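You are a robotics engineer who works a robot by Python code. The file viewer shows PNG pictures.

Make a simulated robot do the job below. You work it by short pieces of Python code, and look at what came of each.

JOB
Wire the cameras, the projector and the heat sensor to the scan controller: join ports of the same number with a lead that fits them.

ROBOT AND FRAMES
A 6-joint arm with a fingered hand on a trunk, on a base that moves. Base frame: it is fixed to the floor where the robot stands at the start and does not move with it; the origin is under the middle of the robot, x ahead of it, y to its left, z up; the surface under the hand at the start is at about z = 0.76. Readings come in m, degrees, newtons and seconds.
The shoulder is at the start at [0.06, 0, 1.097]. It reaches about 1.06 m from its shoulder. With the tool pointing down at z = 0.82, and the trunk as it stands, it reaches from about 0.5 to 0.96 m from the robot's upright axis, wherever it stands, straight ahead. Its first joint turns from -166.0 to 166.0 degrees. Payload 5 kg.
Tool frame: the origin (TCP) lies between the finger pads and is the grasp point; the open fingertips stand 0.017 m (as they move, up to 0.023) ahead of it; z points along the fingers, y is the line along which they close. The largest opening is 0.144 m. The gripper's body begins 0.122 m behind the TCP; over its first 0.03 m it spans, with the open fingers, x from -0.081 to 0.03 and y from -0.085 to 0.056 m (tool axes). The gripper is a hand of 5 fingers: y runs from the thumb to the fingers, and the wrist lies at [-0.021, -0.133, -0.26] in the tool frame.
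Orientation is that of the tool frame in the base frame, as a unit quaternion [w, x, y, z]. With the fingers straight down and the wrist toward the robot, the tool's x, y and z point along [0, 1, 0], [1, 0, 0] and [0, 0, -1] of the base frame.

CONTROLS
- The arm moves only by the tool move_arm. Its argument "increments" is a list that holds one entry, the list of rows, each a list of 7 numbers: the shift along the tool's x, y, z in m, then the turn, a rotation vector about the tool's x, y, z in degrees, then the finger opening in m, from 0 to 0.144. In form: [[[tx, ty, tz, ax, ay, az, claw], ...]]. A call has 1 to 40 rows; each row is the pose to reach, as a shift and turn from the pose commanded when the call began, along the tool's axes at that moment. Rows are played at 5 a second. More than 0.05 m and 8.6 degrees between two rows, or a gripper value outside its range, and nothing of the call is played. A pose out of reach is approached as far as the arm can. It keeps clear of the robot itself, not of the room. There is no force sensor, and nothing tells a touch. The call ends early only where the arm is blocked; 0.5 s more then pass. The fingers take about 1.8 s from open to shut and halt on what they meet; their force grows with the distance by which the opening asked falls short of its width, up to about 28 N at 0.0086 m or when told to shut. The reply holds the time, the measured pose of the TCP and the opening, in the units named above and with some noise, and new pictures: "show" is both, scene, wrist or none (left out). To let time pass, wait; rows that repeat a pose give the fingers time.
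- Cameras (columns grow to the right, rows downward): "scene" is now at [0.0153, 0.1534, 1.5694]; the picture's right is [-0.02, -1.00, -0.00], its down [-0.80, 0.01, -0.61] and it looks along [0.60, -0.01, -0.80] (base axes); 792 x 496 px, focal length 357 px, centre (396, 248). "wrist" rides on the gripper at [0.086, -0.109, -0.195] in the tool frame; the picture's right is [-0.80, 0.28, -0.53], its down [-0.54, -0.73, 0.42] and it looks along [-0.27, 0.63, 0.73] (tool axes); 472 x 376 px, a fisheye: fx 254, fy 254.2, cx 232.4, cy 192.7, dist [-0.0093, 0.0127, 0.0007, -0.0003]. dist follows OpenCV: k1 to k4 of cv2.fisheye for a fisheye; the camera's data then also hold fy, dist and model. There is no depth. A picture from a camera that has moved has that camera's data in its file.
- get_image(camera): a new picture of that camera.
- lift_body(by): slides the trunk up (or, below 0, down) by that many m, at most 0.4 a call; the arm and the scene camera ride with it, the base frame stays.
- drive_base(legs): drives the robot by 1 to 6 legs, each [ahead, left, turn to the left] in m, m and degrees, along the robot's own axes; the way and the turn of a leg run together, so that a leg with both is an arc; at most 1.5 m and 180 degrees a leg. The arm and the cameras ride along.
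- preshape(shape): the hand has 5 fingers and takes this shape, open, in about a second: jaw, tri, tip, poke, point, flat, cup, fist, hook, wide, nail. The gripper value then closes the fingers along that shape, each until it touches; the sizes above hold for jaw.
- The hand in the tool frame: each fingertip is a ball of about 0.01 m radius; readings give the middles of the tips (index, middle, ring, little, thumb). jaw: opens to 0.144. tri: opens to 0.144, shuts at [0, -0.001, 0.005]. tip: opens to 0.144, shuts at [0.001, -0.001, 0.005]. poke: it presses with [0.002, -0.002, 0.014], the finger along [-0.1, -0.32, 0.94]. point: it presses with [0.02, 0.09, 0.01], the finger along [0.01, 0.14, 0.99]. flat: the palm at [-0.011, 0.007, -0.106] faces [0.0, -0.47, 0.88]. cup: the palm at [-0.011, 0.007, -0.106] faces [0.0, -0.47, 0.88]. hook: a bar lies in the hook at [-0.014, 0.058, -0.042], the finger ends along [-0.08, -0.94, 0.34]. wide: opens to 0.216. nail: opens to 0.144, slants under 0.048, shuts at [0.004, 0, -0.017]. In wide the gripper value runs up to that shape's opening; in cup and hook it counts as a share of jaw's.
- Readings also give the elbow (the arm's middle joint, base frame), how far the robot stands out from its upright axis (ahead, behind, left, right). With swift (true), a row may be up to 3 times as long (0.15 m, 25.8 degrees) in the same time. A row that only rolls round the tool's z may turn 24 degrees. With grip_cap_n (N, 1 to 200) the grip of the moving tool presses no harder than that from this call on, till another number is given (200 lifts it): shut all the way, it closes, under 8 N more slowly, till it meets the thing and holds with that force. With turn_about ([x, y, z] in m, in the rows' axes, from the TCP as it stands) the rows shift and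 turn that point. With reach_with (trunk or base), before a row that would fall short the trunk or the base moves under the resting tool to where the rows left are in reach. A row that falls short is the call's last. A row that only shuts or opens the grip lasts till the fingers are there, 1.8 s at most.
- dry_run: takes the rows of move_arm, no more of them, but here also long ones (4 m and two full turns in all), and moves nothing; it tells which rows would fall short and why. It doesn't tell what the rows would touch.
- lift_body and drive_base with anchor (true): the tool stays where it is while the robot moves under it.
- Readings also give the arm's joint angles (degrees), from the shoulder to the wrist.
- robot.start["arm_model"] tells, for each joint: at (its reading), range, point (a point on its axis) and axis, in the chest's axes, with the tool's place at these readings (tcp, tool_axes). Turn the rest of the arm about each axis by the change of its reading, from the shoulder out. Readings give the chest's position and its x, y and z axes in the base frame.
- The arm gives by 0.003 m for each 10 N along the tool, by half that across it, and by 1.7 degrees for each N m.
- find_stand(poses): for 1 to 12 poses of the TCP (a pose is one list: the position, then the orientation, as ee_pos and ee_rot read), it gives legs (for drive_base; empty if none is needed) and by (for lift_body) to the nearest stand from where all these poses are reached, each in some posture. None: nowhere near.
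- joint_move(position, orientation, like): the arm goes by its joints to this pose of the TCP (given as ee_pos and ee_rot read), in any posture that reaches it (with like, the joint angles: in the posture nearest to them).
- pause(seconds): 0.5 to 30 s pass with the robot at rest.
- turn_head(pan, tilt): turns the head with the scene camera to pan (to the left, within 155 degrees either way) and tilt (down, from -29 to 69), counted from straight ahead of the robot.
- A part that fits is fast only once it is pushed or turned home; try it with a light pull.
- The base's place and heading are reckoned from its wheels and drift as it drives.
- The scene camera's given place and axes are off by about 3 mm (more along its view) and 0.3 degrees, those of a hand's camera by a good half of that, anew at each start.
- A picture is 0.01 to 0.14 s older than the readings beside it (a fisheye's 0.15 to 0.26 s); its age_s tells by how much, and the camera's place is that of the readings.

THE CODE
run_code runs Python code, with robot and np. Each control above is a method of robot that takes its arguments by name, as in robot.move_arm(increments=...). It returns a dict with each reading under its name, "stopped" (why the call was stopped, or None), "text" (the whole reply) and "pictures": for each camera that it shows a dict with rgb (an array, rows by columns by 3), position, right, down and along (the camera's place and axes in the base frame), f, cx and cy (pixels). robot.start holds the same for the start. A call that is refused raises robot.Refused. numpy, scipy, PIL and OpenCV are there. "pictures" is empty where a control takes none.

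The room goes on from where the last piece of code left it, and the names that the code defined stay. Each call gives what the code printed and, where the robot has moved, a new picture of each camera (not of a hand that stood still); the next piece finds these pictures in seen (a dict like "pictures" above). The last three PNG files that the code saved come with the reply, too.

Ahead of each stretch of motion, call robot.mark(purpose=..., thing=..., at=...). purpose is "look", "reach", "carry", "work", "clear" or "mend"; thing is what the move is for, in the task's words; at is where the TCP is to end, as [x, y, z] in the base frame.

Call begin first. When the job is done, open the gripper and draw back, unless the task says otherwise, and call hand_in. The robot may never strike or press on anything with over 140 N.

Request:
begin()

```text
The code runs in /workdir/runs/start0.
t: 0.0
ee_pos: [0.4929, -0.4162, 1.1213]
ee_rot: [-0.001, 0.707, 0.707, -0.001]
opening: 0.1437
shape: jaw
fingertips: [[0.0092, 0.0821, 0.0048], [-0.0161, 0.0819, 0.0062], [-0.0393, 0.0838, 0.0], [-0.0608, 0.0799, -0.0269], [-0.0003, -0.083, 0.0031]]
joint angles: [55.5, 13.4, 0.0, 89.0, 15.7, 70.2, -88.1]
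elbow: [0.1245, -0.0992, 1.4331]
trunk travel left (down, up): [-0.506, 0.084]
robot x, y, heading: [0.0014, -0.0037, -0.1]
stands out: [0.601, 0.319, 0.319, 0.505]
chest position: [0.0003, 0.0006, 1.0959]
chest axes: [[1.0, 0.0, -0.0006], [0.0, 1.0, 0.0008], [0.0006, -0.0008, 1.0]]
head pan, tilt: [-0.9, 52.7]
at 0 s; pictures: scene, wrist
```

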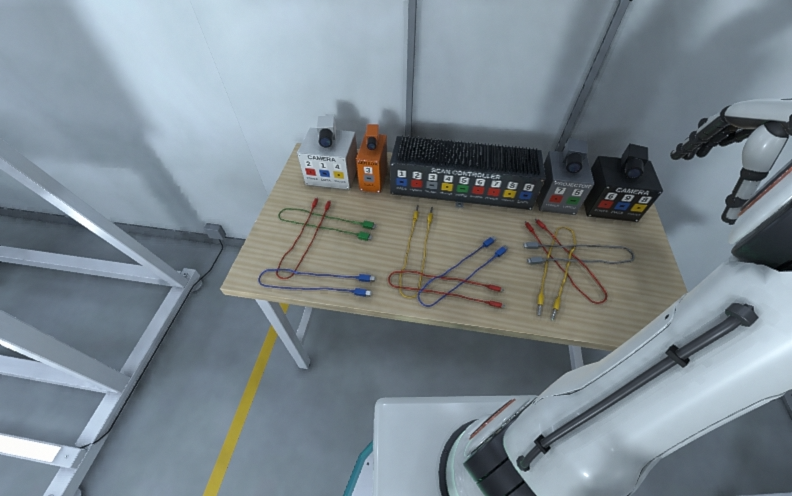

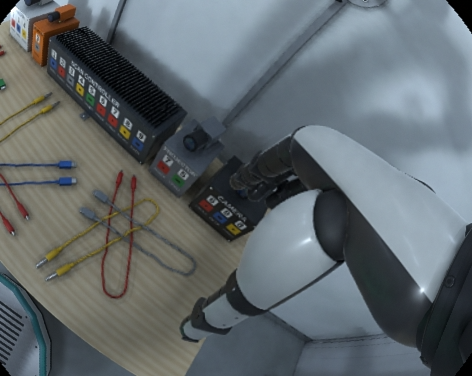

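```python
import cv2, json, os
from PIL import Image
s=robot.start
print([k for k in s.keys()])
print(s['arm_model'])
for k,v in s['pictures'].items():
    print(k,{a:(b if a!='rgb' else b.shape) for a,b in v.items()})
def crop(p,box,sc,name):
    im=Image.fromarray(p['rgb']).crop(box)
    im=im.resize((int(im.width*sc),int(im.height*sc)),Image.BICUBIC)
    im.save(name)
S=s['pictures']['scene']
crop(S,(280,100,480,230),6,'a.png')
crop(S,(470,120,690,240),6,'b.png')
crop(S,(220,180,700,340),3.3,'c.png')
print(os.getcwd(), os.listdir('.'))
```

```text
['stopped', 'text', 't', 'ee_pos', 'ee_rot', 'opening', 'shape', 'fingertips', 'joint angles', 'elbow', 'trunk travel left (down, up)', 'robot x, y, heading', 'stands out', 'chest position', 'chest axes', 'head pan, tilt', 'pictures', 'arm_model']
{'at': [55.52, 13.44, 0.0, 88.95, 15.66, 70.17, -88.09], 'range': [[-164.0, 164.0], [-84.0, 118.0], [0.0, 0.0], [2.0, 147.0], [-164.0, 164.0], [-164.0, 164.0], [-172.0, 172.0]], 'point': [[0.0595, 0.0007, -0.1714], [0.0594, 0.0008, 0.0003], [0.0733, -0.0194, 0.1035], [0.1273, -0.0981, 0.3353], [0.2046, -0.2107, 0.3455], [0.3589, -0.4353, 0.2859], [0.4011, -0.4354, 0.23]], 'axis': [[0.0006, -0.0008, -1.0], [0.8243, 0.5662, 0.0], [0.0, 0.0, 0.0], [0.8243, 0.5662, 0.0], [0.5531, -0.8053, -0.2137], [0.9922, 0.0281, 0.1214], [0.6019, -0.0012, -0.7986]], 'slides': [False, False, False, False, False, False, False], 'tcp': [0.4923, -0.4144, 0.0257], 'tool_axes': [[0.0008, 1.0, -0.0009], [1.0, -0.0008, 0.0001], [0.0001, -0.0009, -1.0]]}
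scene {'position': array([0.0153, 0.1534, 1.5694]), 'right': array([-1.560e-02, -9.999e-01, -8.000e-04]), 'down': array([-0.7961,  0.0129, -0.6051]), 'along': array([ 0.605 , -0.0088, -0.7962]), 'f': 357.1, 'cx': 396.0, 'cy': 248.0, 'age_s': 0.093, 'rgb': (496, 792, 3)}
wrist {'position': array([ 0.3846, -0.3307,  1.3153]), 'right': array([ 0.283 , -0.7971,  0.5334]), 'down': array([-0.7266, -0.5412, -0.4232]), 'along': array([ 0.626 , -0.2678, -0.7324]), 'f': 254.0, 'cx': 232.4, 'cy': 192.7, 'fy': 254.2, 'dist': array([-0.0093,  0.0127,  0.0007, -0.0003]), 'model': 'fisheye', 'age_s': 0.18, 'rgb': (376, 472, 3)}
/workdir/runs/start0 ['now.json', '.link', '.new', 'a.png', '.mark', 'c.png', '.shown', 'printed.txt', 'pics', 'b.png']
at 0 s; pictures: a.png, b.png, c.png
```

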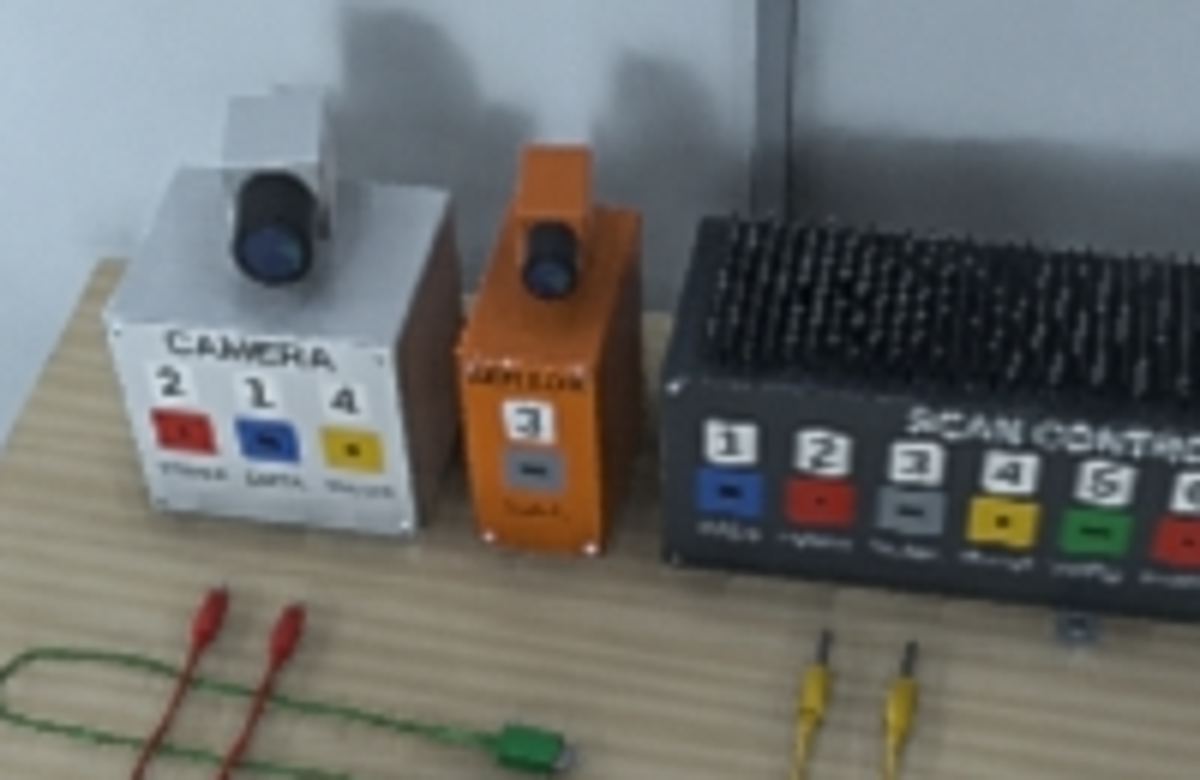

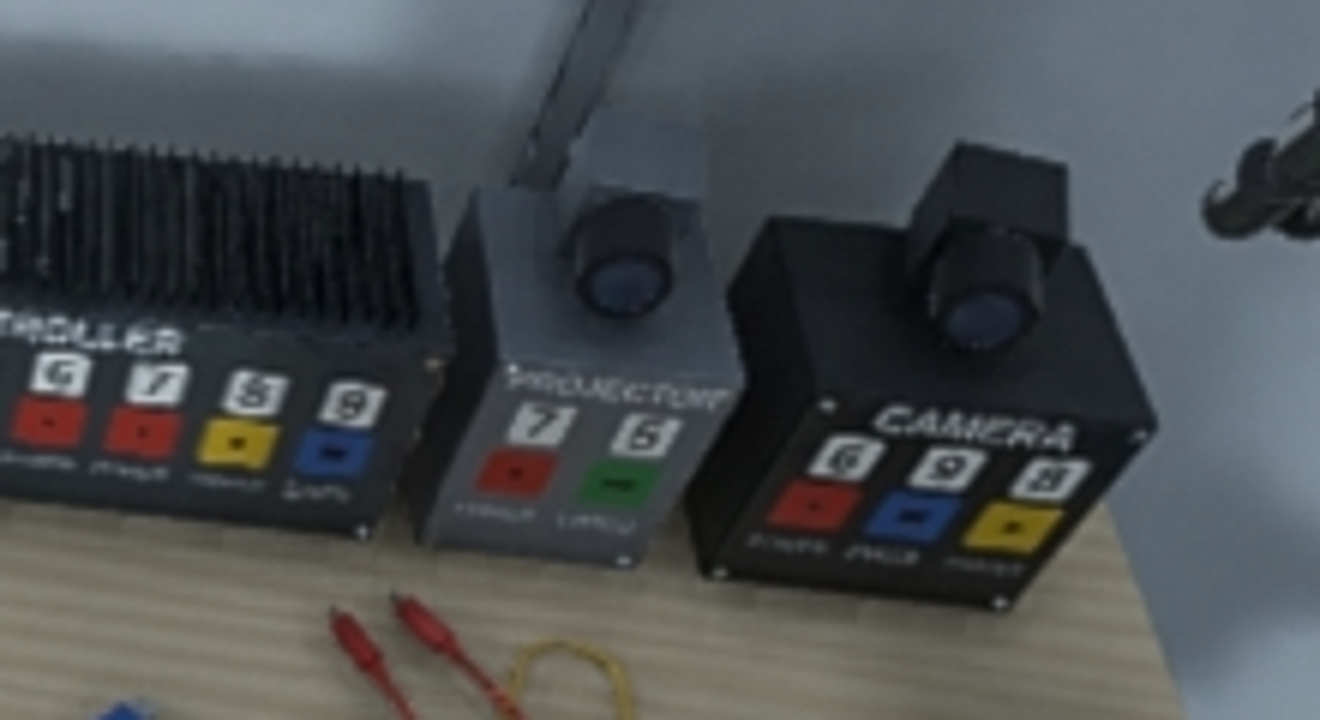

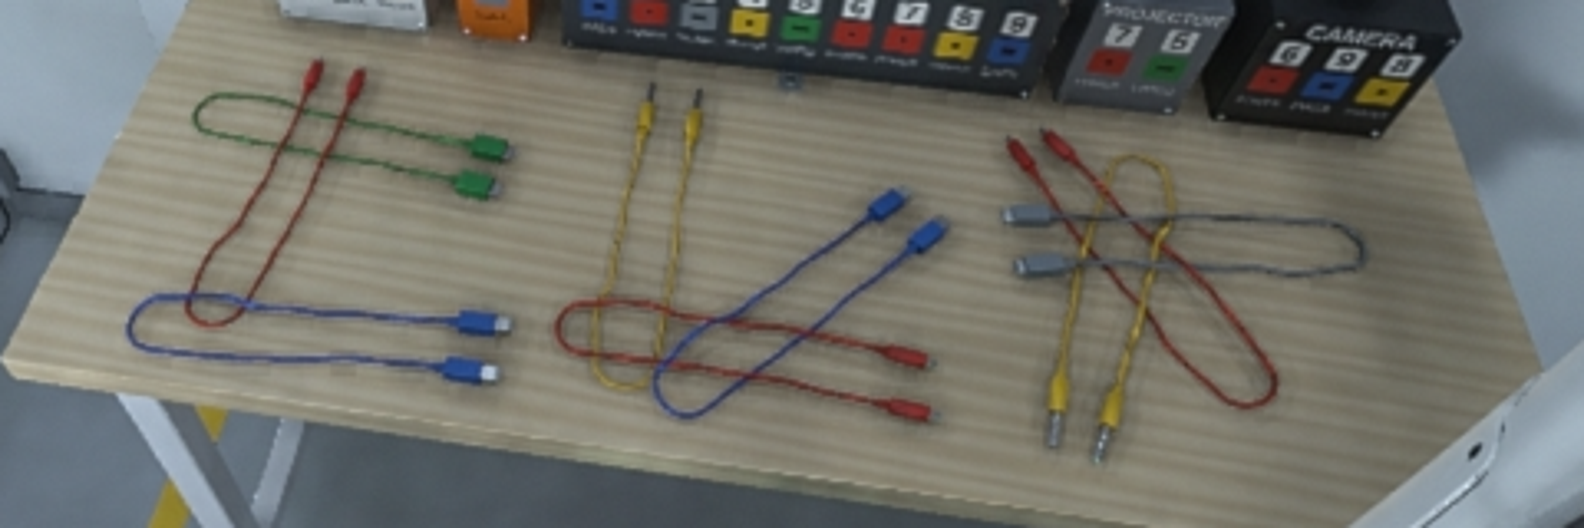

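```python
from scipy.spatial.transform import Rotation as Rot
import time
def grab(cam,n=6):
    ps=[robot.get_image(camera=cam)['pictures'][cam] for i in range(n)]
    p=dict(ps[-1]); p['rgb']=np.mean([q['rgb'].astype(float) for q in ps],0).round().astype(np.uint8)
    for k in ['position','right','down','along']:
        p[k]=np.mean([q[k] for q in ps],0)
    return p
def ray(p,u,v):
    if p.get('model')=='fisheye':
        x=(u-p['cx'])/p['f']; y=(v-p['cy'])/p['fy']; td=np.hypot(x,y); t=td; k=p['dist']
        for i in range(10):
            t=td/(1+k[0]*t**2+k[1]*t**4+k[2]*t**6+k[3]*t**8)
        s=np.sin(t)/max(td,1e-9); d=np.array([x*s,y*s,np.cos(t)])
    else:
        d=np.array([(u-p['cx'])/p['f'],(v-p['cy'])/p['f'],1.])
    w=d[0]*p['right']+d[1]*p['down']+d[2]*p['along']
    return w/np.linalg.norm(w)
def onz(p,u,v,z):
    d=ray(p,u,v); return p['position']+d*(z-p['position'][2])/d[2]
def proj(p,X):
    X=np.asarray(X,float); d=X-p['position']; x=d@p['right']; y=d@p['down']; z=d@p['along']
    if p.get('model')=='fisheye':
        r=np.hypot(x,y); t=np.arctan2(r,z); k=p['dist']
        td=t*(1+k[0]*t**2+k[1]*t**4+k[2]*t**6+k[3]*t**8)
        return np.stack([p['cx']+p['f']*td*x/r,p['cy']+p['fy']*td*y/r],-1)
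    return np.stack([p['cx']+p['f']*x/z,p['cy']+p['f']*y/z],-1)
def tri(obs):
    A=np.zeros((3,3));b=np.zeros(3)
    for p,u,v in obs:
        d=ray(p,u,v);M=np.eye(3)-np.outer(d,d);A+=M;b+=M@p['position']
    X=np.linalg.solve(A,b)
    return X,[np.round(proj(p,X)-[u,v],2) for p,u,v in obs]
r=robot.get_image(camera='scene'); print(r['text'])
S0=grab('scene',12); W0=grab('wrist',12)
print(S0['position'],W0['position'])
def ortho(p,z,x0,x1,y0,y1,res,name=None,grid=0.05):
    xs=np.arange(x1,x0,-res); ys=np.arange(y1,y0,-res)
    X,Y=np.meshgrid(xs,ys,indexing='ij')
    uv=proj(p,np.stack([X,Y,np.full_like(X,z)],-1)).astype(np.float32)
    im=cv2.remap(p['rgb'],uv[...,0],uv[...,1],cv2.INTER_CUBIC)
    if grid:
        for x in np.arange(np.ceil(x0/grid)*grid,x1,grid):
            r=int(round((x1-x)/res)); cv2.line(im,(0,r),(12,r),(255,255,255),1); cv2.putText(im,'%.3f'%x,(14,r+4),0,0.4,(255,255,255),1)
            for y in np.arange(np.ceil(y0/grid)*grid,y1,grid):
                cv2.drawMarker(im,(int(round((y1-y)/res)),r),(255,255,255),0,5)
        for y in np.arange(np.ceil(y0/grid)*grid,y1,grid):
            c=int(round((y1-y)/res)); cv2.putText(im,'%.3f'%y,(c-18,12),0,0.4,(255,255,255),1)
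    if name: Image.fromarray(im).save(name)
    return im
ortho(S0,0.76,0.3,0.95,-0.65,0.65,0.0008,'a.png')
ortho(W0,0.76,0.3,0.95,-0.65,0.65,0.0008,'b.png')
crop(W0,(0,0,280,310),4,'c.png')
```

```text
taken
[0.0153 0.1534 1.5694] [ 0.3846 -0.3307  1.3153]
at 0 s; pictures: a.png, b.png, c.png
```

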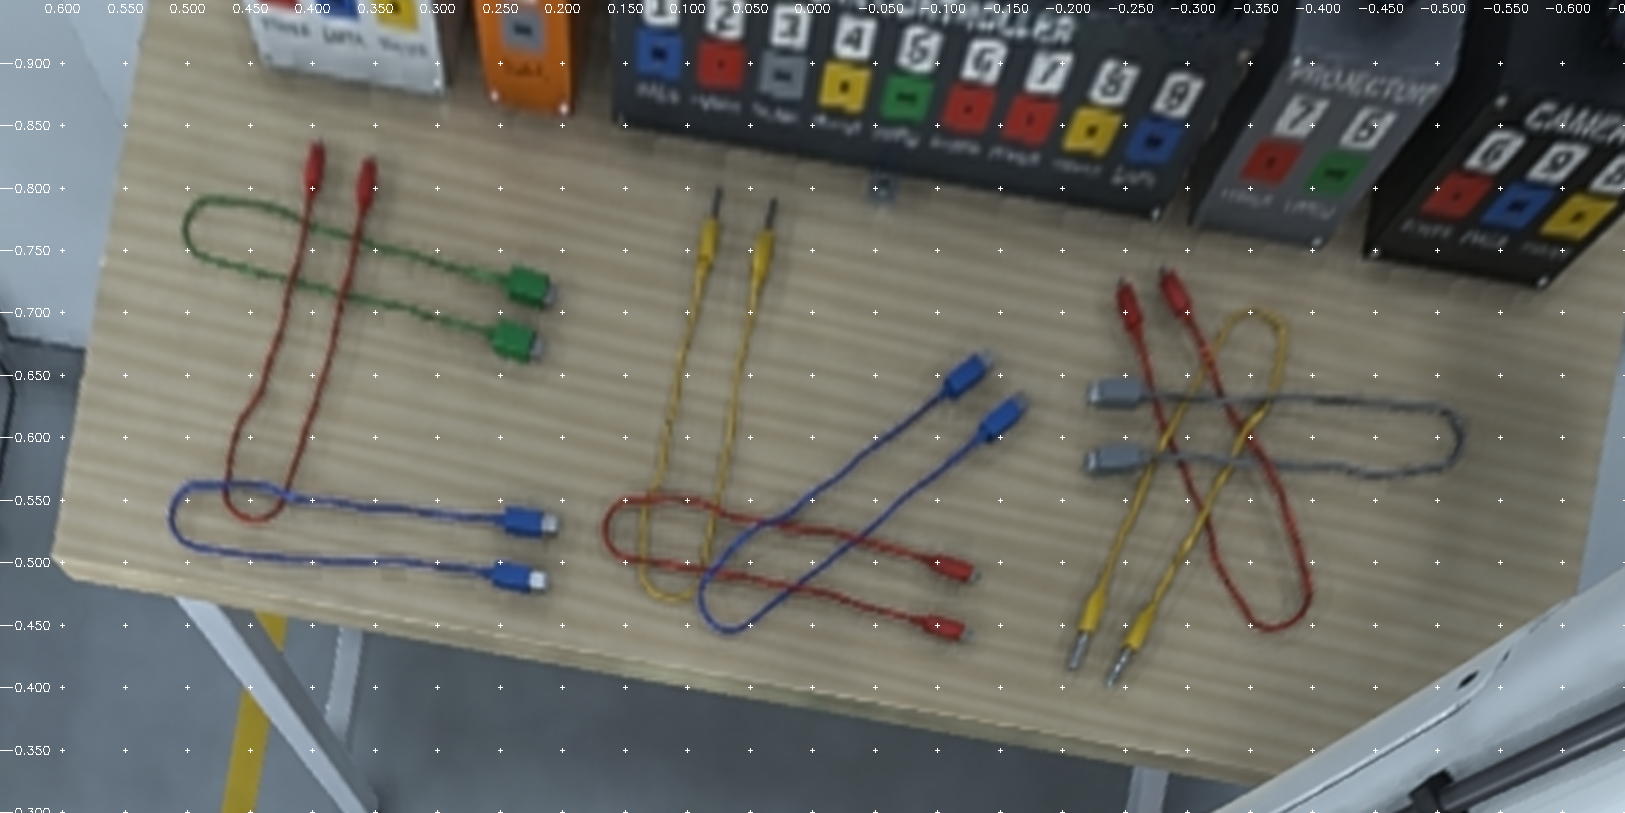

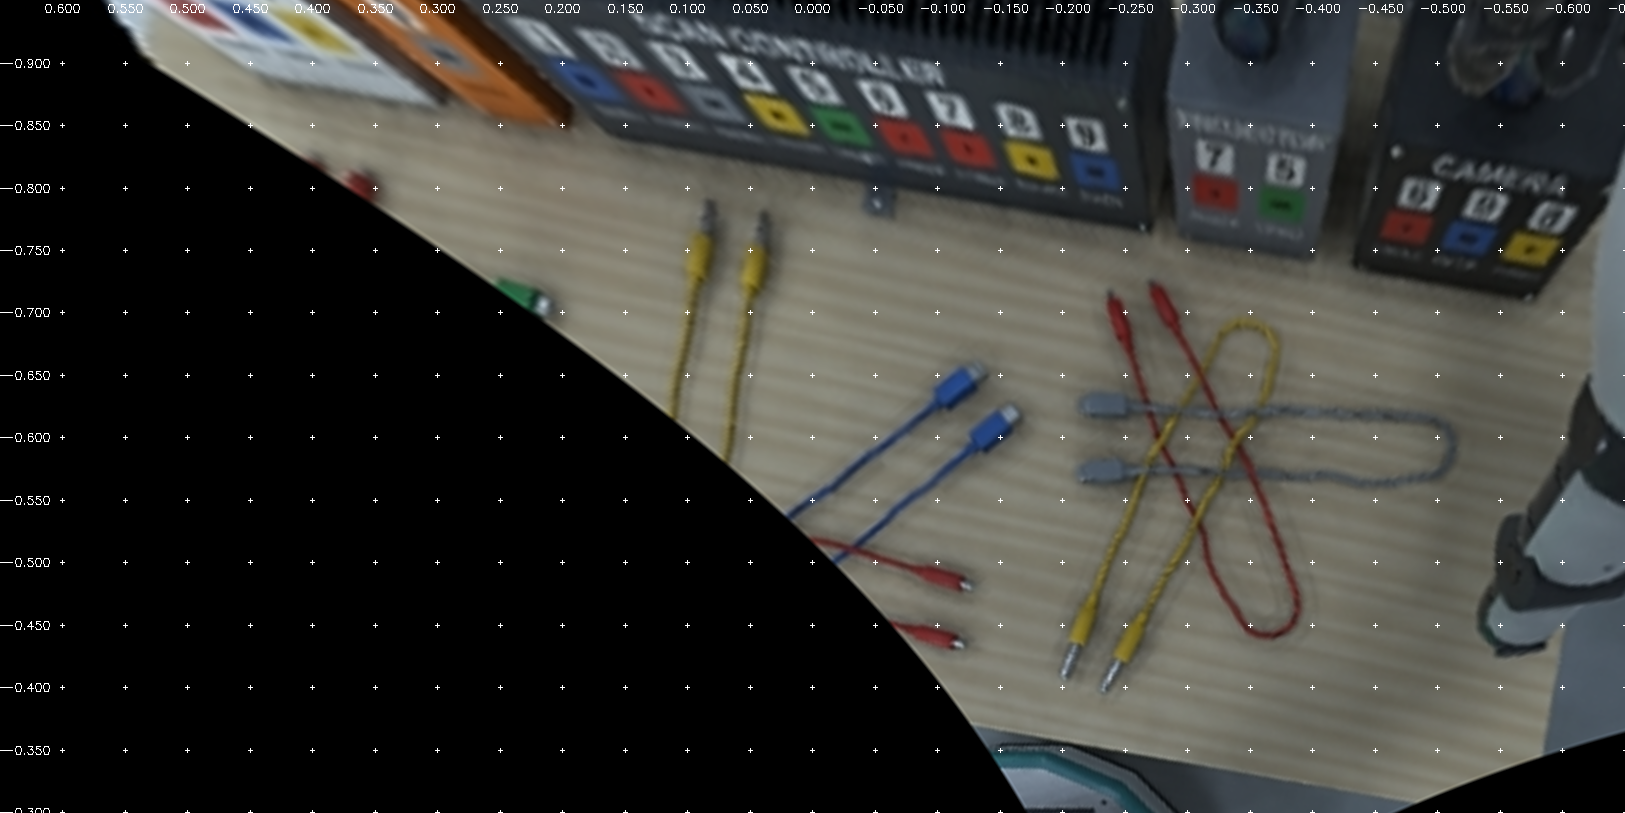

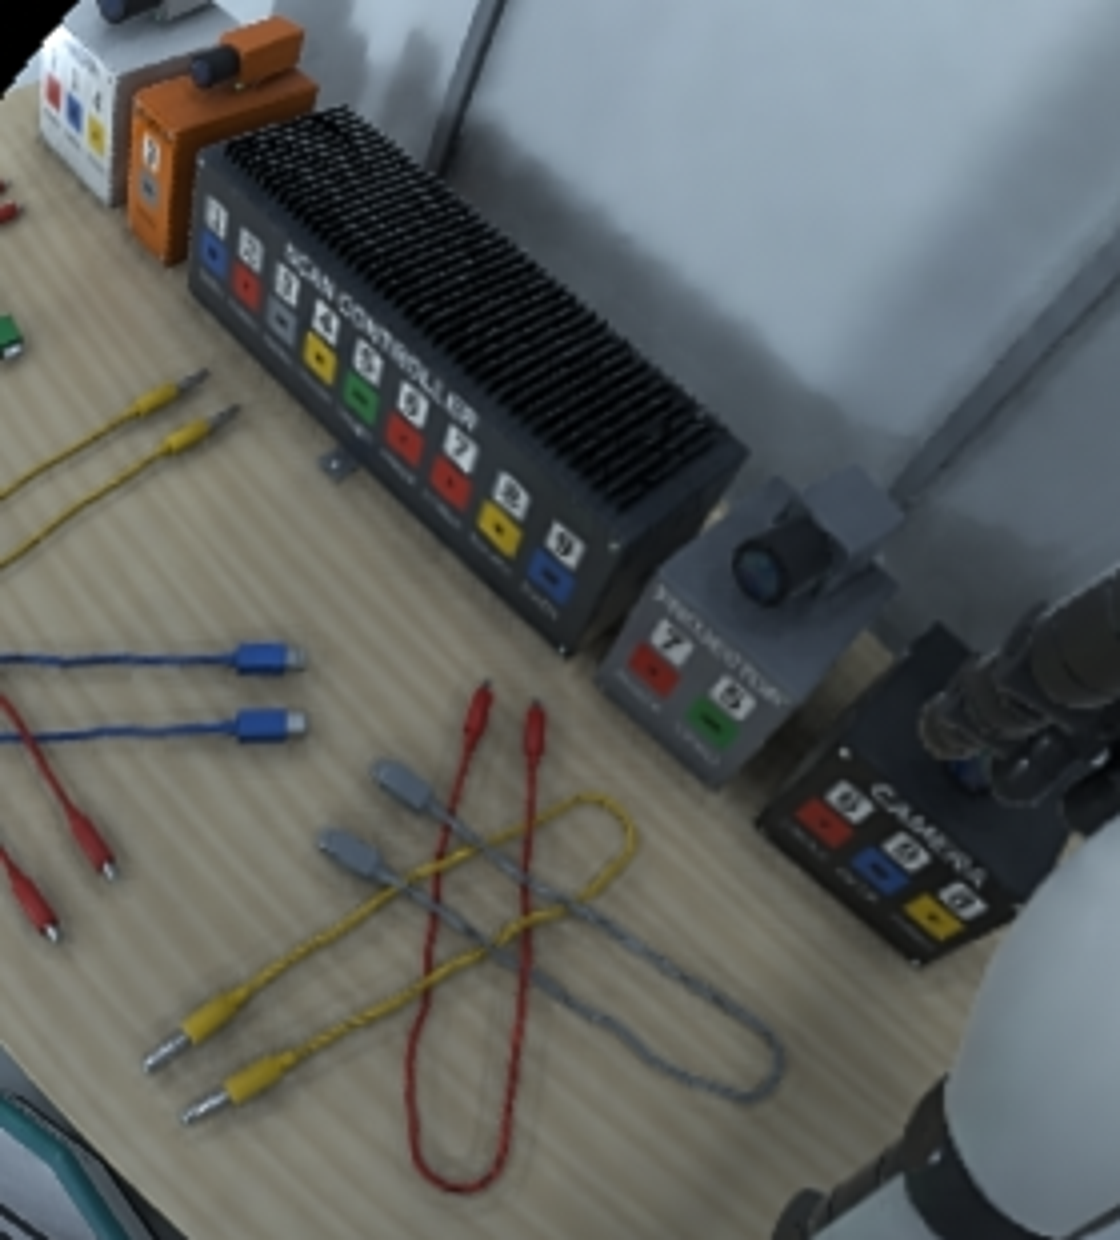

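```python
sp={'c1':(280+730/6,100+492/6),'c2':(280+821/6,100+502/6),'c3':(280+911/6,100+511/6),'c4':(280+1002/6,100+522/6),'c5':(280+1096/6,100+532/6),
'c6':(470+48/6,120+423/6),'c7':(470+142/6,120+432/6),'c8':(470+237/6,120+443/6),'c9':(470+334/6,120+453/6),
'd2':(280+183/6,100+432/6),'d1':(280+268/6,100+440/6),'d4':(280+352/6,100+450/6),'d3':(280+534/6,100+470/6),
'd7':(470+516/6,120+473/6),'d5':(470+617/6,120+484/6),'d6':(470+814/6,120+506/6),'d9':(470+911/6,120+516/6),'d8':(470+1012/6,120+527/6),
'screw':(280+1078/6,100+628/6)}
wp={'c1':(213,254),'c2':(247,286),'c3':(282,320),'c4':(320,357),'c5':(361,397),'c6':(404,438),'c7':(450,482),'c8':(499,528),'c9':(551,577),
'd2':(54,94),'d1':(75,113),'d4':(97,133),'d3':(150,188),'d7':(653,669),'d5':(713,722),'d6':(824,823),'d9':(879,869),'d8':(933,916),'screw':(338,463)}
P0={}
for k in sp:
    X,res=tri([(S0,sp[k][0]-.5,sp[k][1]-.5),(W0,wp[k][0]/4-.5,wp[k][1]/4-.5)])
    P0[k]=X; print(k,X.round(4),res)
C=np.array([P0['c%d'%i] for i in range(1,10)])
pf=np.polyfit(C[:,1],C[:,0],1); print(np.degrees(np.arctan(pf[0])), np.linalg.norm(C[0]-C[-1])/8)
# plugs
a=ortho(S0,0.775,0.35,0.85,-0.55,0.3,0.0006,grid=0); b=ortho(W0,0.775,0.35,0.85,-0.55,0.3,0.0006,grid=0)
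Image.fromarray((a//2+b//2)).save('a.png')
print(os.listdir('pics'))
```

```text
c1 [0.8321 0.125  0.8236] [array([0.16, 1.07]), array([ 0.49, -1.03])]
c2 [0.8244 0.0792 0.8238] [array([0.14, 0.95]), array([ 0.44, -0.93])]
c3 [0.8161 0.0343 0.8245] [array([0.15, 0.98]), array([ 0.45, -0.99])]
c4 [ 0.8081 -0.0108  0.8241] [array([0.15, 0.91]), array([ 0.42, -0.94])]
c5 [ 0.7993 -0.0568  0.8247] [array([0.16, 0.95]), array([ 0.44, -1.02])]
c6 [ 0.7911 -0.1015  0.8248] [array([0.16, 0.87]), array([ 0.39, -0.94])]
c7 [ 0.7826 -0.1468  0.8256] [array([0.2 , 0.99]), array([ 0.44, -1.11])]
c8 [ 0.774 -0.192  0.826] [array([0.21, 0.93]), array([ 0.4 , -1.06])]
c9 [ 0.7652 -0.2378  0.8266] [array([0.26, 1.02]), array([ 0.42, -1.2 ])]
d2 [0.8849 0.4096 0.8209] [array([0.19, 1.21]), array([ 0.51, -1.  ])]
d1 [0.8762 0.364  0.8232] [array([0.15, 1.02]), array([ 0.44, -0.86])]
d4 [0.8676 0.3197 0.8248] [array([0.09, 0.67]), array([ 0.29, -0.58])]
d3 [0.8517 0.2253 0.8231] [array([0.12, 0.88]), array([ 0.4, -0.8])]
d7 [ 0.7486 -0.3216  0.8289] [array([0.27, 0.83]), array([ 0.3 , -1.01])]
d5 [ 0.7412 -0.3688  0.8282] [array([0.3 , 0.81]), array([ 0.26, -1.01])]
d6 [ 0.7209 -0.4551  0.8326] [array([0.41, 0.79]), array([ 0.17, -1.03])]
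d9 [ 0.7125 -0.497   0.8345] [array([0.37, 0.62]), array([ 0.09, -0.82])]
d8 [ 0.702  -0.5386  0.8379] [array([0.36, 0.5 ]), array([ 0.03, -0.68])]
screw [ 0.7881 -0.0546  0.7679] [array([0.23, 0.98]), array([ 0.4 , -1.07])]
10.484234681122695 0.0461165926331151
['024_wrist.json', '001_scene.png', '016_wrist.json', '009_scene.png', '020_wrist.png', '000_scene.png', '013_scene.png', '010_scene.png', '014_scene.json', '011_scene.png', '006_scene.png', '009_scene.json', '002_scene.png', '007_scene.png', '011_scene.json', '021_wrist.json', '000_wrist.json', '000_scene.json', '018_wrist.json', '001_wrist.json', '025_wrist.json', '005_scene.png', '001_wrist.png', '013_scene.json', '017_wrist.json', '005_scene.json', '003_scene.json', '014_scene.png', '022_wrist.json', '003_scene.png', '000_wrist.png', '019_wrist.png', '025_wrist.png', '023_wrist.json', '023_wrist.png', '006_scene.json', '020_wrist.json', '026_wrist.json', '007_scene.json', '026_wrist.png', '015_wrist.json', '022_wrist.png', '008_scene.png', '021_wrist.png', '019_wrist.json', '017_wrist.png', '004_scene.json', '015_wrist.png', '010_scene.json', '016_wrist.png', '002_scene.json', '024_wrist.png', '012_scene.png', '004_scene.png', '018_wrist.png', '008_scene.json', '001_scene.json', '012_scene.json']
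at 0 s; pictures: a.png
```

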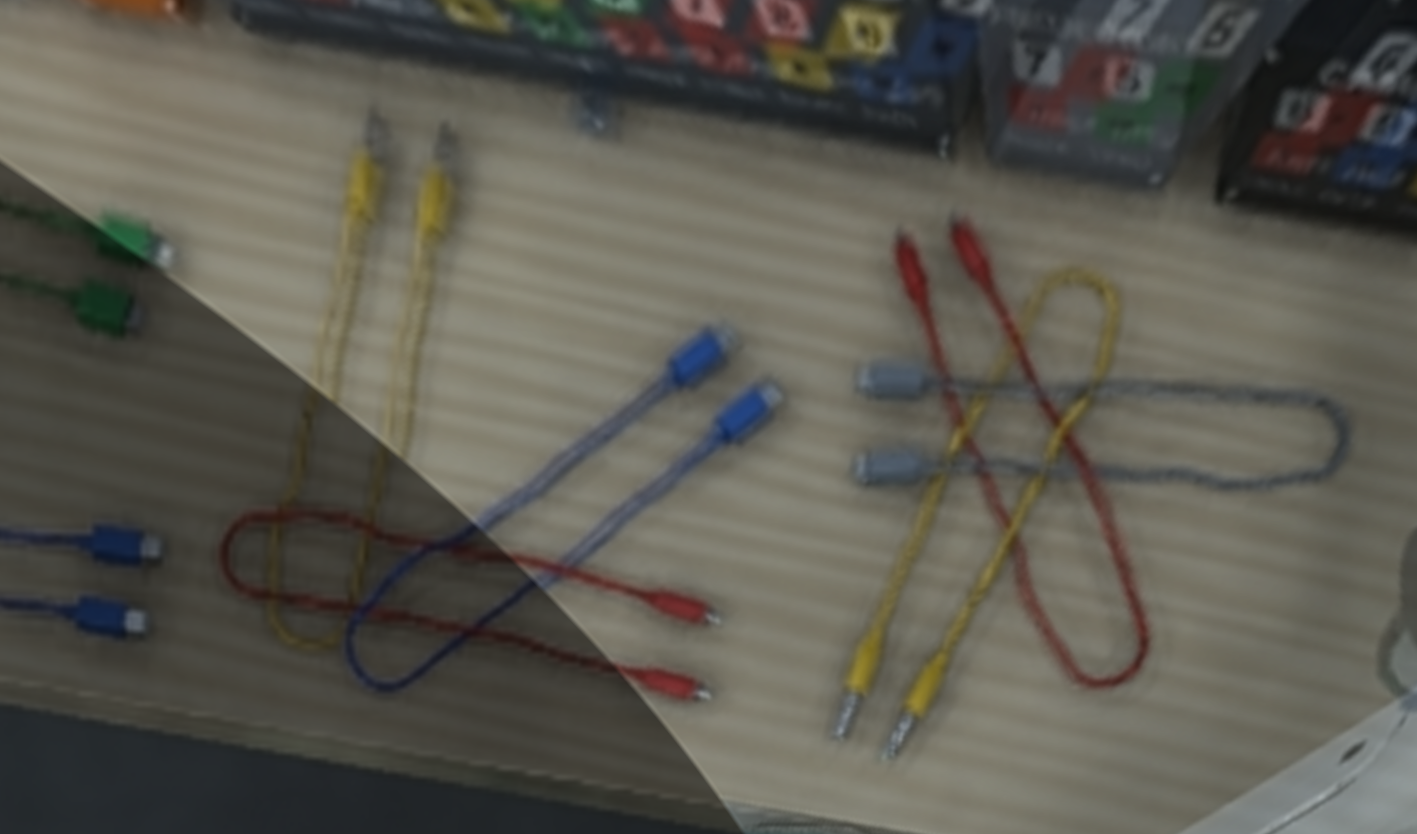

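```python
from scipy.optimize import least_squares
AM=robot.start['arm_model']; JI=[0,1,3,4,5,6]
q0=np.array(AM['at']); 
def fk(q,chest=(0.0003,0.0006,1.0959),pts=False):
    R=np.eye(3);t=np.zeros(3);out=[]
    for i in JI:
        a=np.array(AM['axis'][i]);a/=np.linalg.norm(a);p=np.array(AM['point'][i])
        out.append(R@p+t+chest)
        Ri=Rot.from_rotvec(a*np.radians(q[i]-q0[i])).as_matrix()
        t=R@(p-Ri@p)+t; R=R@Ri
    P=R@np.array(AM['tcp'])+t+chest; M=R@np.array(AM['tool_axes']).T
    return (P,M,out) if pts else (P,M)
lo=np.array([AM['range'][i][0] for i in JI]);hi=np.array([AM['range'][i][1] for i in JI])
def ik(P,M,qi,chest=(0.0003,0.0006,1.0959)):
    def f(x):
        q=np.zeros(7);q[JI]=x;p,m=fk(q,chest)
        return np.r_[(p-P),0.3*Rot.from_matrix(m@M.T).as_rotvec()]
    r=least_squares(f,np.clip(np.array(qi)[JI],lo+.01,hi-.01),bounds=(lo,hi),xtol=1e-6,ftol=1e-8,max_nfev=60)
    q=np.zeros(7);q[JI]=r.x
    return q,np.linalg.norm(r.fun)
def Rg(yaw,tilt,opt='A'):
    # plug points along yaw (deg); hand leans back by tilt
    a=np.array([np.cos(np.radians(yaw)),np.sin(np.radians(yaw)),0]);u=np.array([0,0,1.]);t=np.radians(tilt)
    z=-u*np.cos(t)+a*np.sin(t); x=a*np.cos(t)+u*np.sin(t)
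    if opt=='B': x=-x
    return np.stack([x,np.cross(z,x),z],1)
print(fk(q0))
for opt,tilt in [('A',0),('A',20),('A',35),('B',45)]:
    print(opt,tilt)
    for k in ['d2','c1','c9','d8']:
        P=P0[k]-0.02*np.array([.983,-.182,0])
        sols=set()
        for qi in [q0,[0,30,0,80,0,60,0],[0,30,0,80,90,-60,90],[0,30,0,80,-90,60,-90],[0,30,0,80,0,60,-160]]:
            q,e=ik(P,Rg(-10.5,tilt,opt),qi)
            if e<1e-3: sols.add(tuple(q.round(0)))
        print('  ',k,[list(map(int,s)) for s in sols])
```

```text
(array([ 0.4926, -0.4138,  1.1216]), array([[ 8.e-04,  1.e+00,  1.e-04],
       [ 1.e+00, -8.e-04, -9.e-04],
       [-9.e-04,  1.e-04, -1.e+00]]))
A 0
   d2 []
   c1 []
   c9 [[8, 58, 0, 62, 163, -81, -47], [8, 58, 0, 62, -63, 81, 87]]
   d8 [[33, 68, 0, 41, -59, 73, 64], [33, 68, 0, 41, 161, -73, -76]]
A 20
   d2 []
   c1 [[-23, 66, 0, 50, -69, 91, 118]]
   c9 [[8, 46, 0, 87, -72, 54, 127], [8, 46, 0, 87, 136, -54, -25]]
   d8 [[36, 53, 0, 72, 137, -38, -58], [36, 53, 0, 72, -63, 38, 102]]
A 35
   d2 []
   c1 [[-25, 60, 0, 67, 146, -78, 10]]
   c9 [[8, 43, 0, 99, 107, -45, 8]]
   d8 [[38, 49, 0, 86, 93, -22, -15]]
B 45
   d2 [[-27, 63, 0, 63, -84, -9, 24], [-27, 63, 0, 63, 91, 9, -160]]
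   c1 [[-3, 45, 0, 97, -59, -34, -6], [-3, 45, 0, 97, 104, 34, 157]]
   c9 [[34, 49, 0, 89, -86, -62, 11], [34, 49, 0, 89, 60, 62, 158]]
   d8 []
at 0 s; pictures: none, as the robot has not moved
```

```python
robot.mark(purpose='reach',thing='first lead plug',at=[0.49,-0.416,1.12])
r=robot.preshape(shape='nail'); print(r['text'])
W=grab('wrist',4); crop(W,(140,80,472,376),4,'a.png')
S=grab('scene',4); crop(S,(640,70,792,250),6,'b.png')
```

```text
t: 0.9
ee_pos: [0.4927, -0.4166, 1.1214]
ee_rot: [-0.001, 0.708, 0.706, -0.001]
opening: 0.1401
shape: nail
fingertips: [[0.0007, 0.0759, 0.0064], [-0.0129, -0.0052, -0.0598], [-0.0366, -0.0098, -0.0746], [-0.0527, -0.0123, -0.0791], [-0.0003, -0.083, 0.0031]]
joint angles: [55.5, 13.3, 0.0, 89.0, 15.6, 70.2, -88.0]
elbow: [0.1245, -0.0992, 1.4331]
trunk travel left (down, up): [-0.506, 0.084]
robot x, y, heading: [0.0014, -0.0037, -0.1]
stands out: [0.583, 0.319, 0.319, 0.505]
chest position: [0.0003, 0.0006, 1.0959]
chest axes: [[1.0, 0.0, -0.0005], [0.0, 1.0, 0.0008], [0.0005, -0.0008, 1.0]]
head pan, tilt: [-0.9, 52.7]
at 1 s; pictures: scene, wrist, a.png, b.png
```

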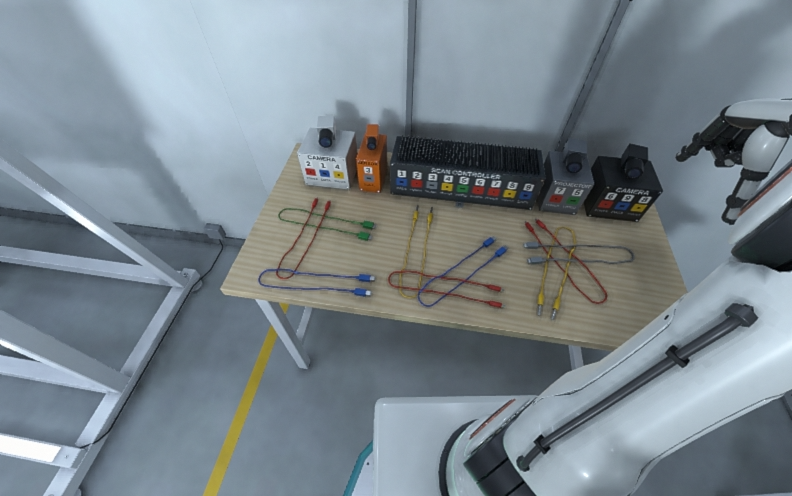

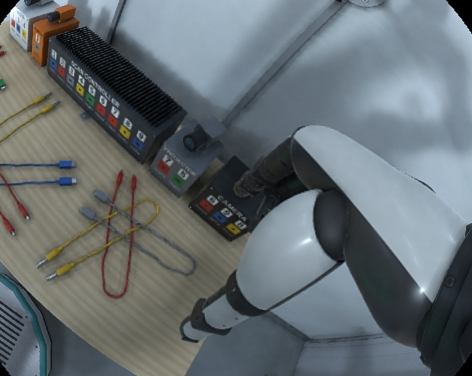

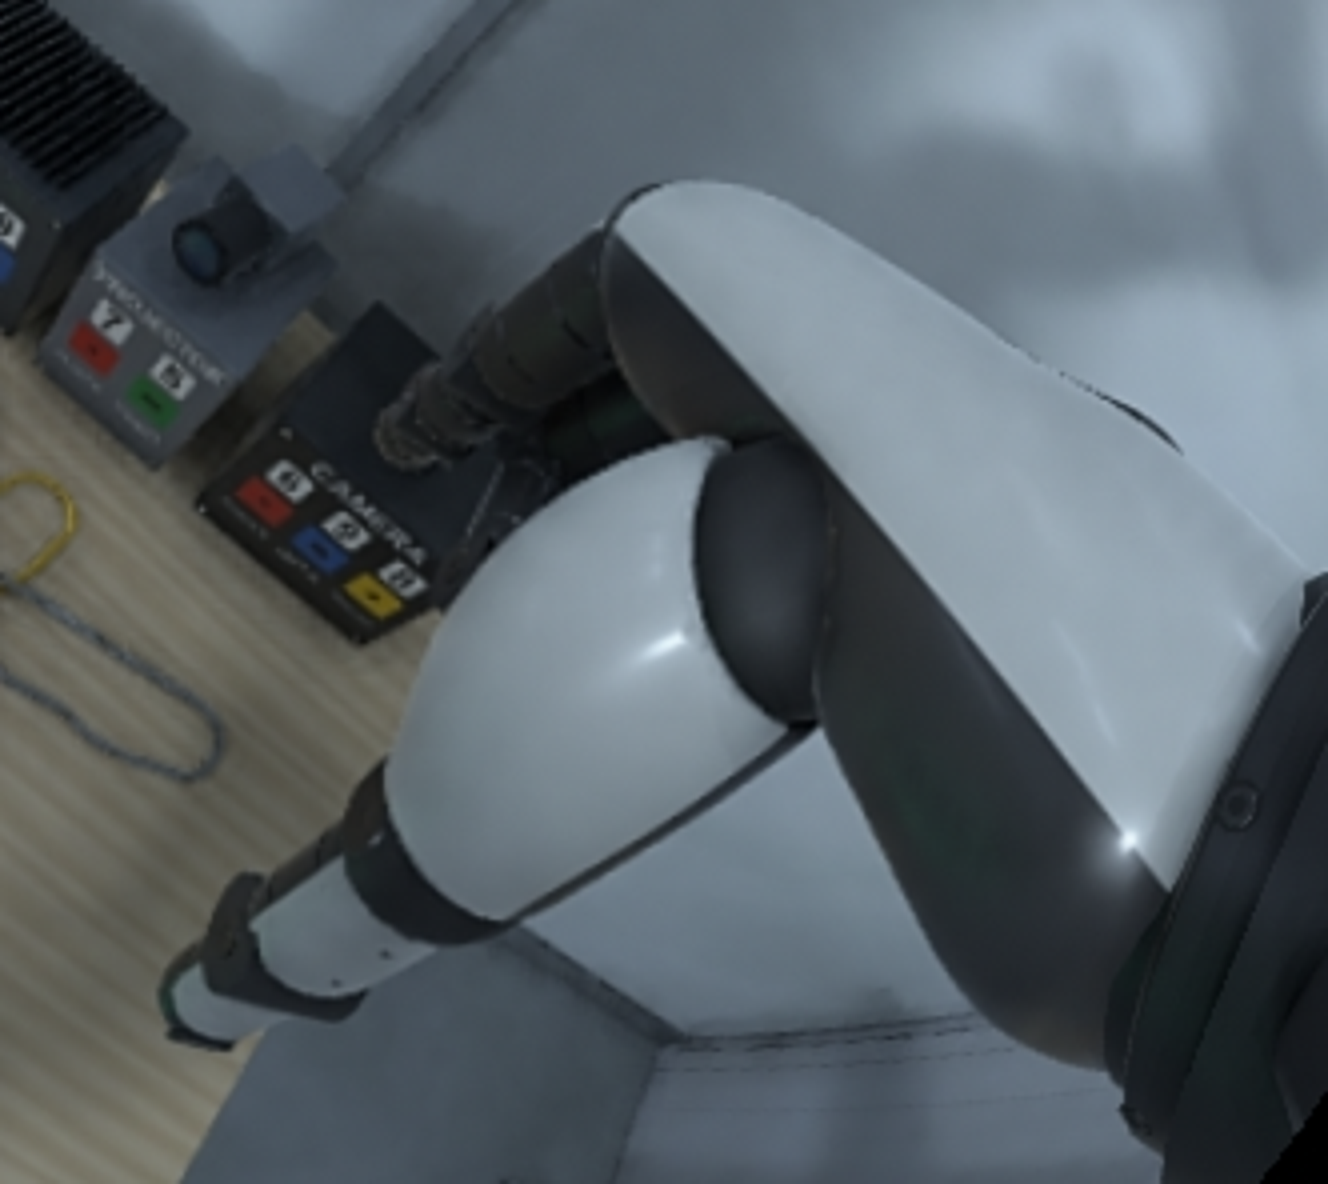

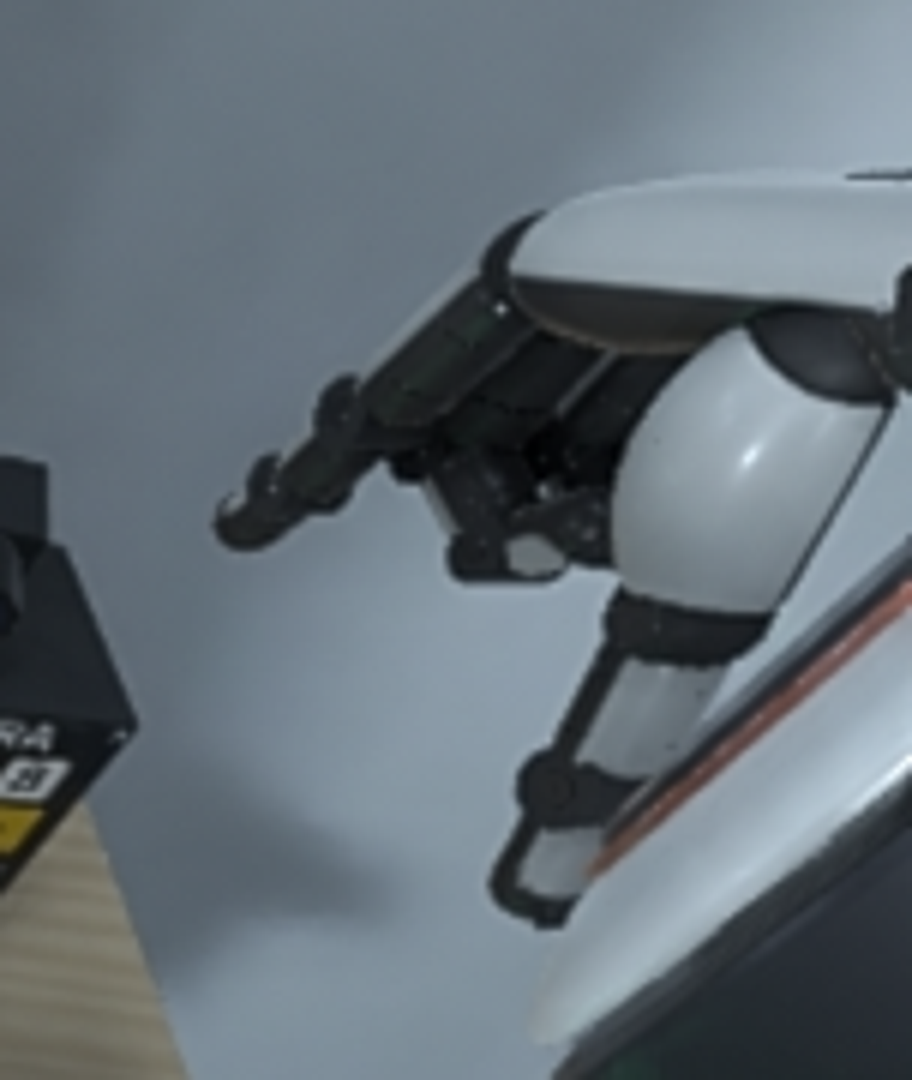

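```python
def q2R(q): return Rot.from_quat([q[1],q[2],q[3],q[0]]).as_matrix()
def R2q(M): 
    x=Rot.from_matrix(M).as_quat(); return [x[3],x[0],x[1],x[2]]
Pe=np.array(r['ee_pos']);Re=q2R(r['ee_rot'])
def toolplane(p,u,v,Pe,Re,ax,val):
    o=Re.T@(p['position']-Pe); d=Re.T@ray(p,u,v); return o+d*(val-o[ax])/d[ax]
for nm,(u,v),x in [('idx tip',(245,525),0.0),('idx dip',(300,490),0),('idx pip',(365,430),0.002),('idx mcp',(520,280),0.01),('mid pip',(420,455),-0.015),('mid dip',(475,558),-0.015),('mid tip',(545,555),-0.013),('thumb',(530,890),0)]:
    print(nm,toolplane(S,640+u/6-.5,70+v/6-.5,Pe,Re,0,x).round(4))
crop(W0,(80,170,200,300),9,'a.png')
crop(S0,(370,230,470,320),11,'b.png')
crop(S0,(250,190,380,300),10,'c.png')
```

```text
idx tip [0.     0.0836 0.005 ]
idx dip [ 0.      0.0748 -0.0158]
idx pip [ 0.002   0.0675 -0.0437]
idx mcp [ 0.01    0.0502 -0.1058]
mid pip [-0.015   0.0614 -0.0389]
mid dip [-0.015   0.0219 -0.0315]
mid tip [-0.013   0.0033 -0.0477]
thumb [ 0.     -0.0784  0.0046]
at 1 s; pictures: a.png, b.png, c.png
```

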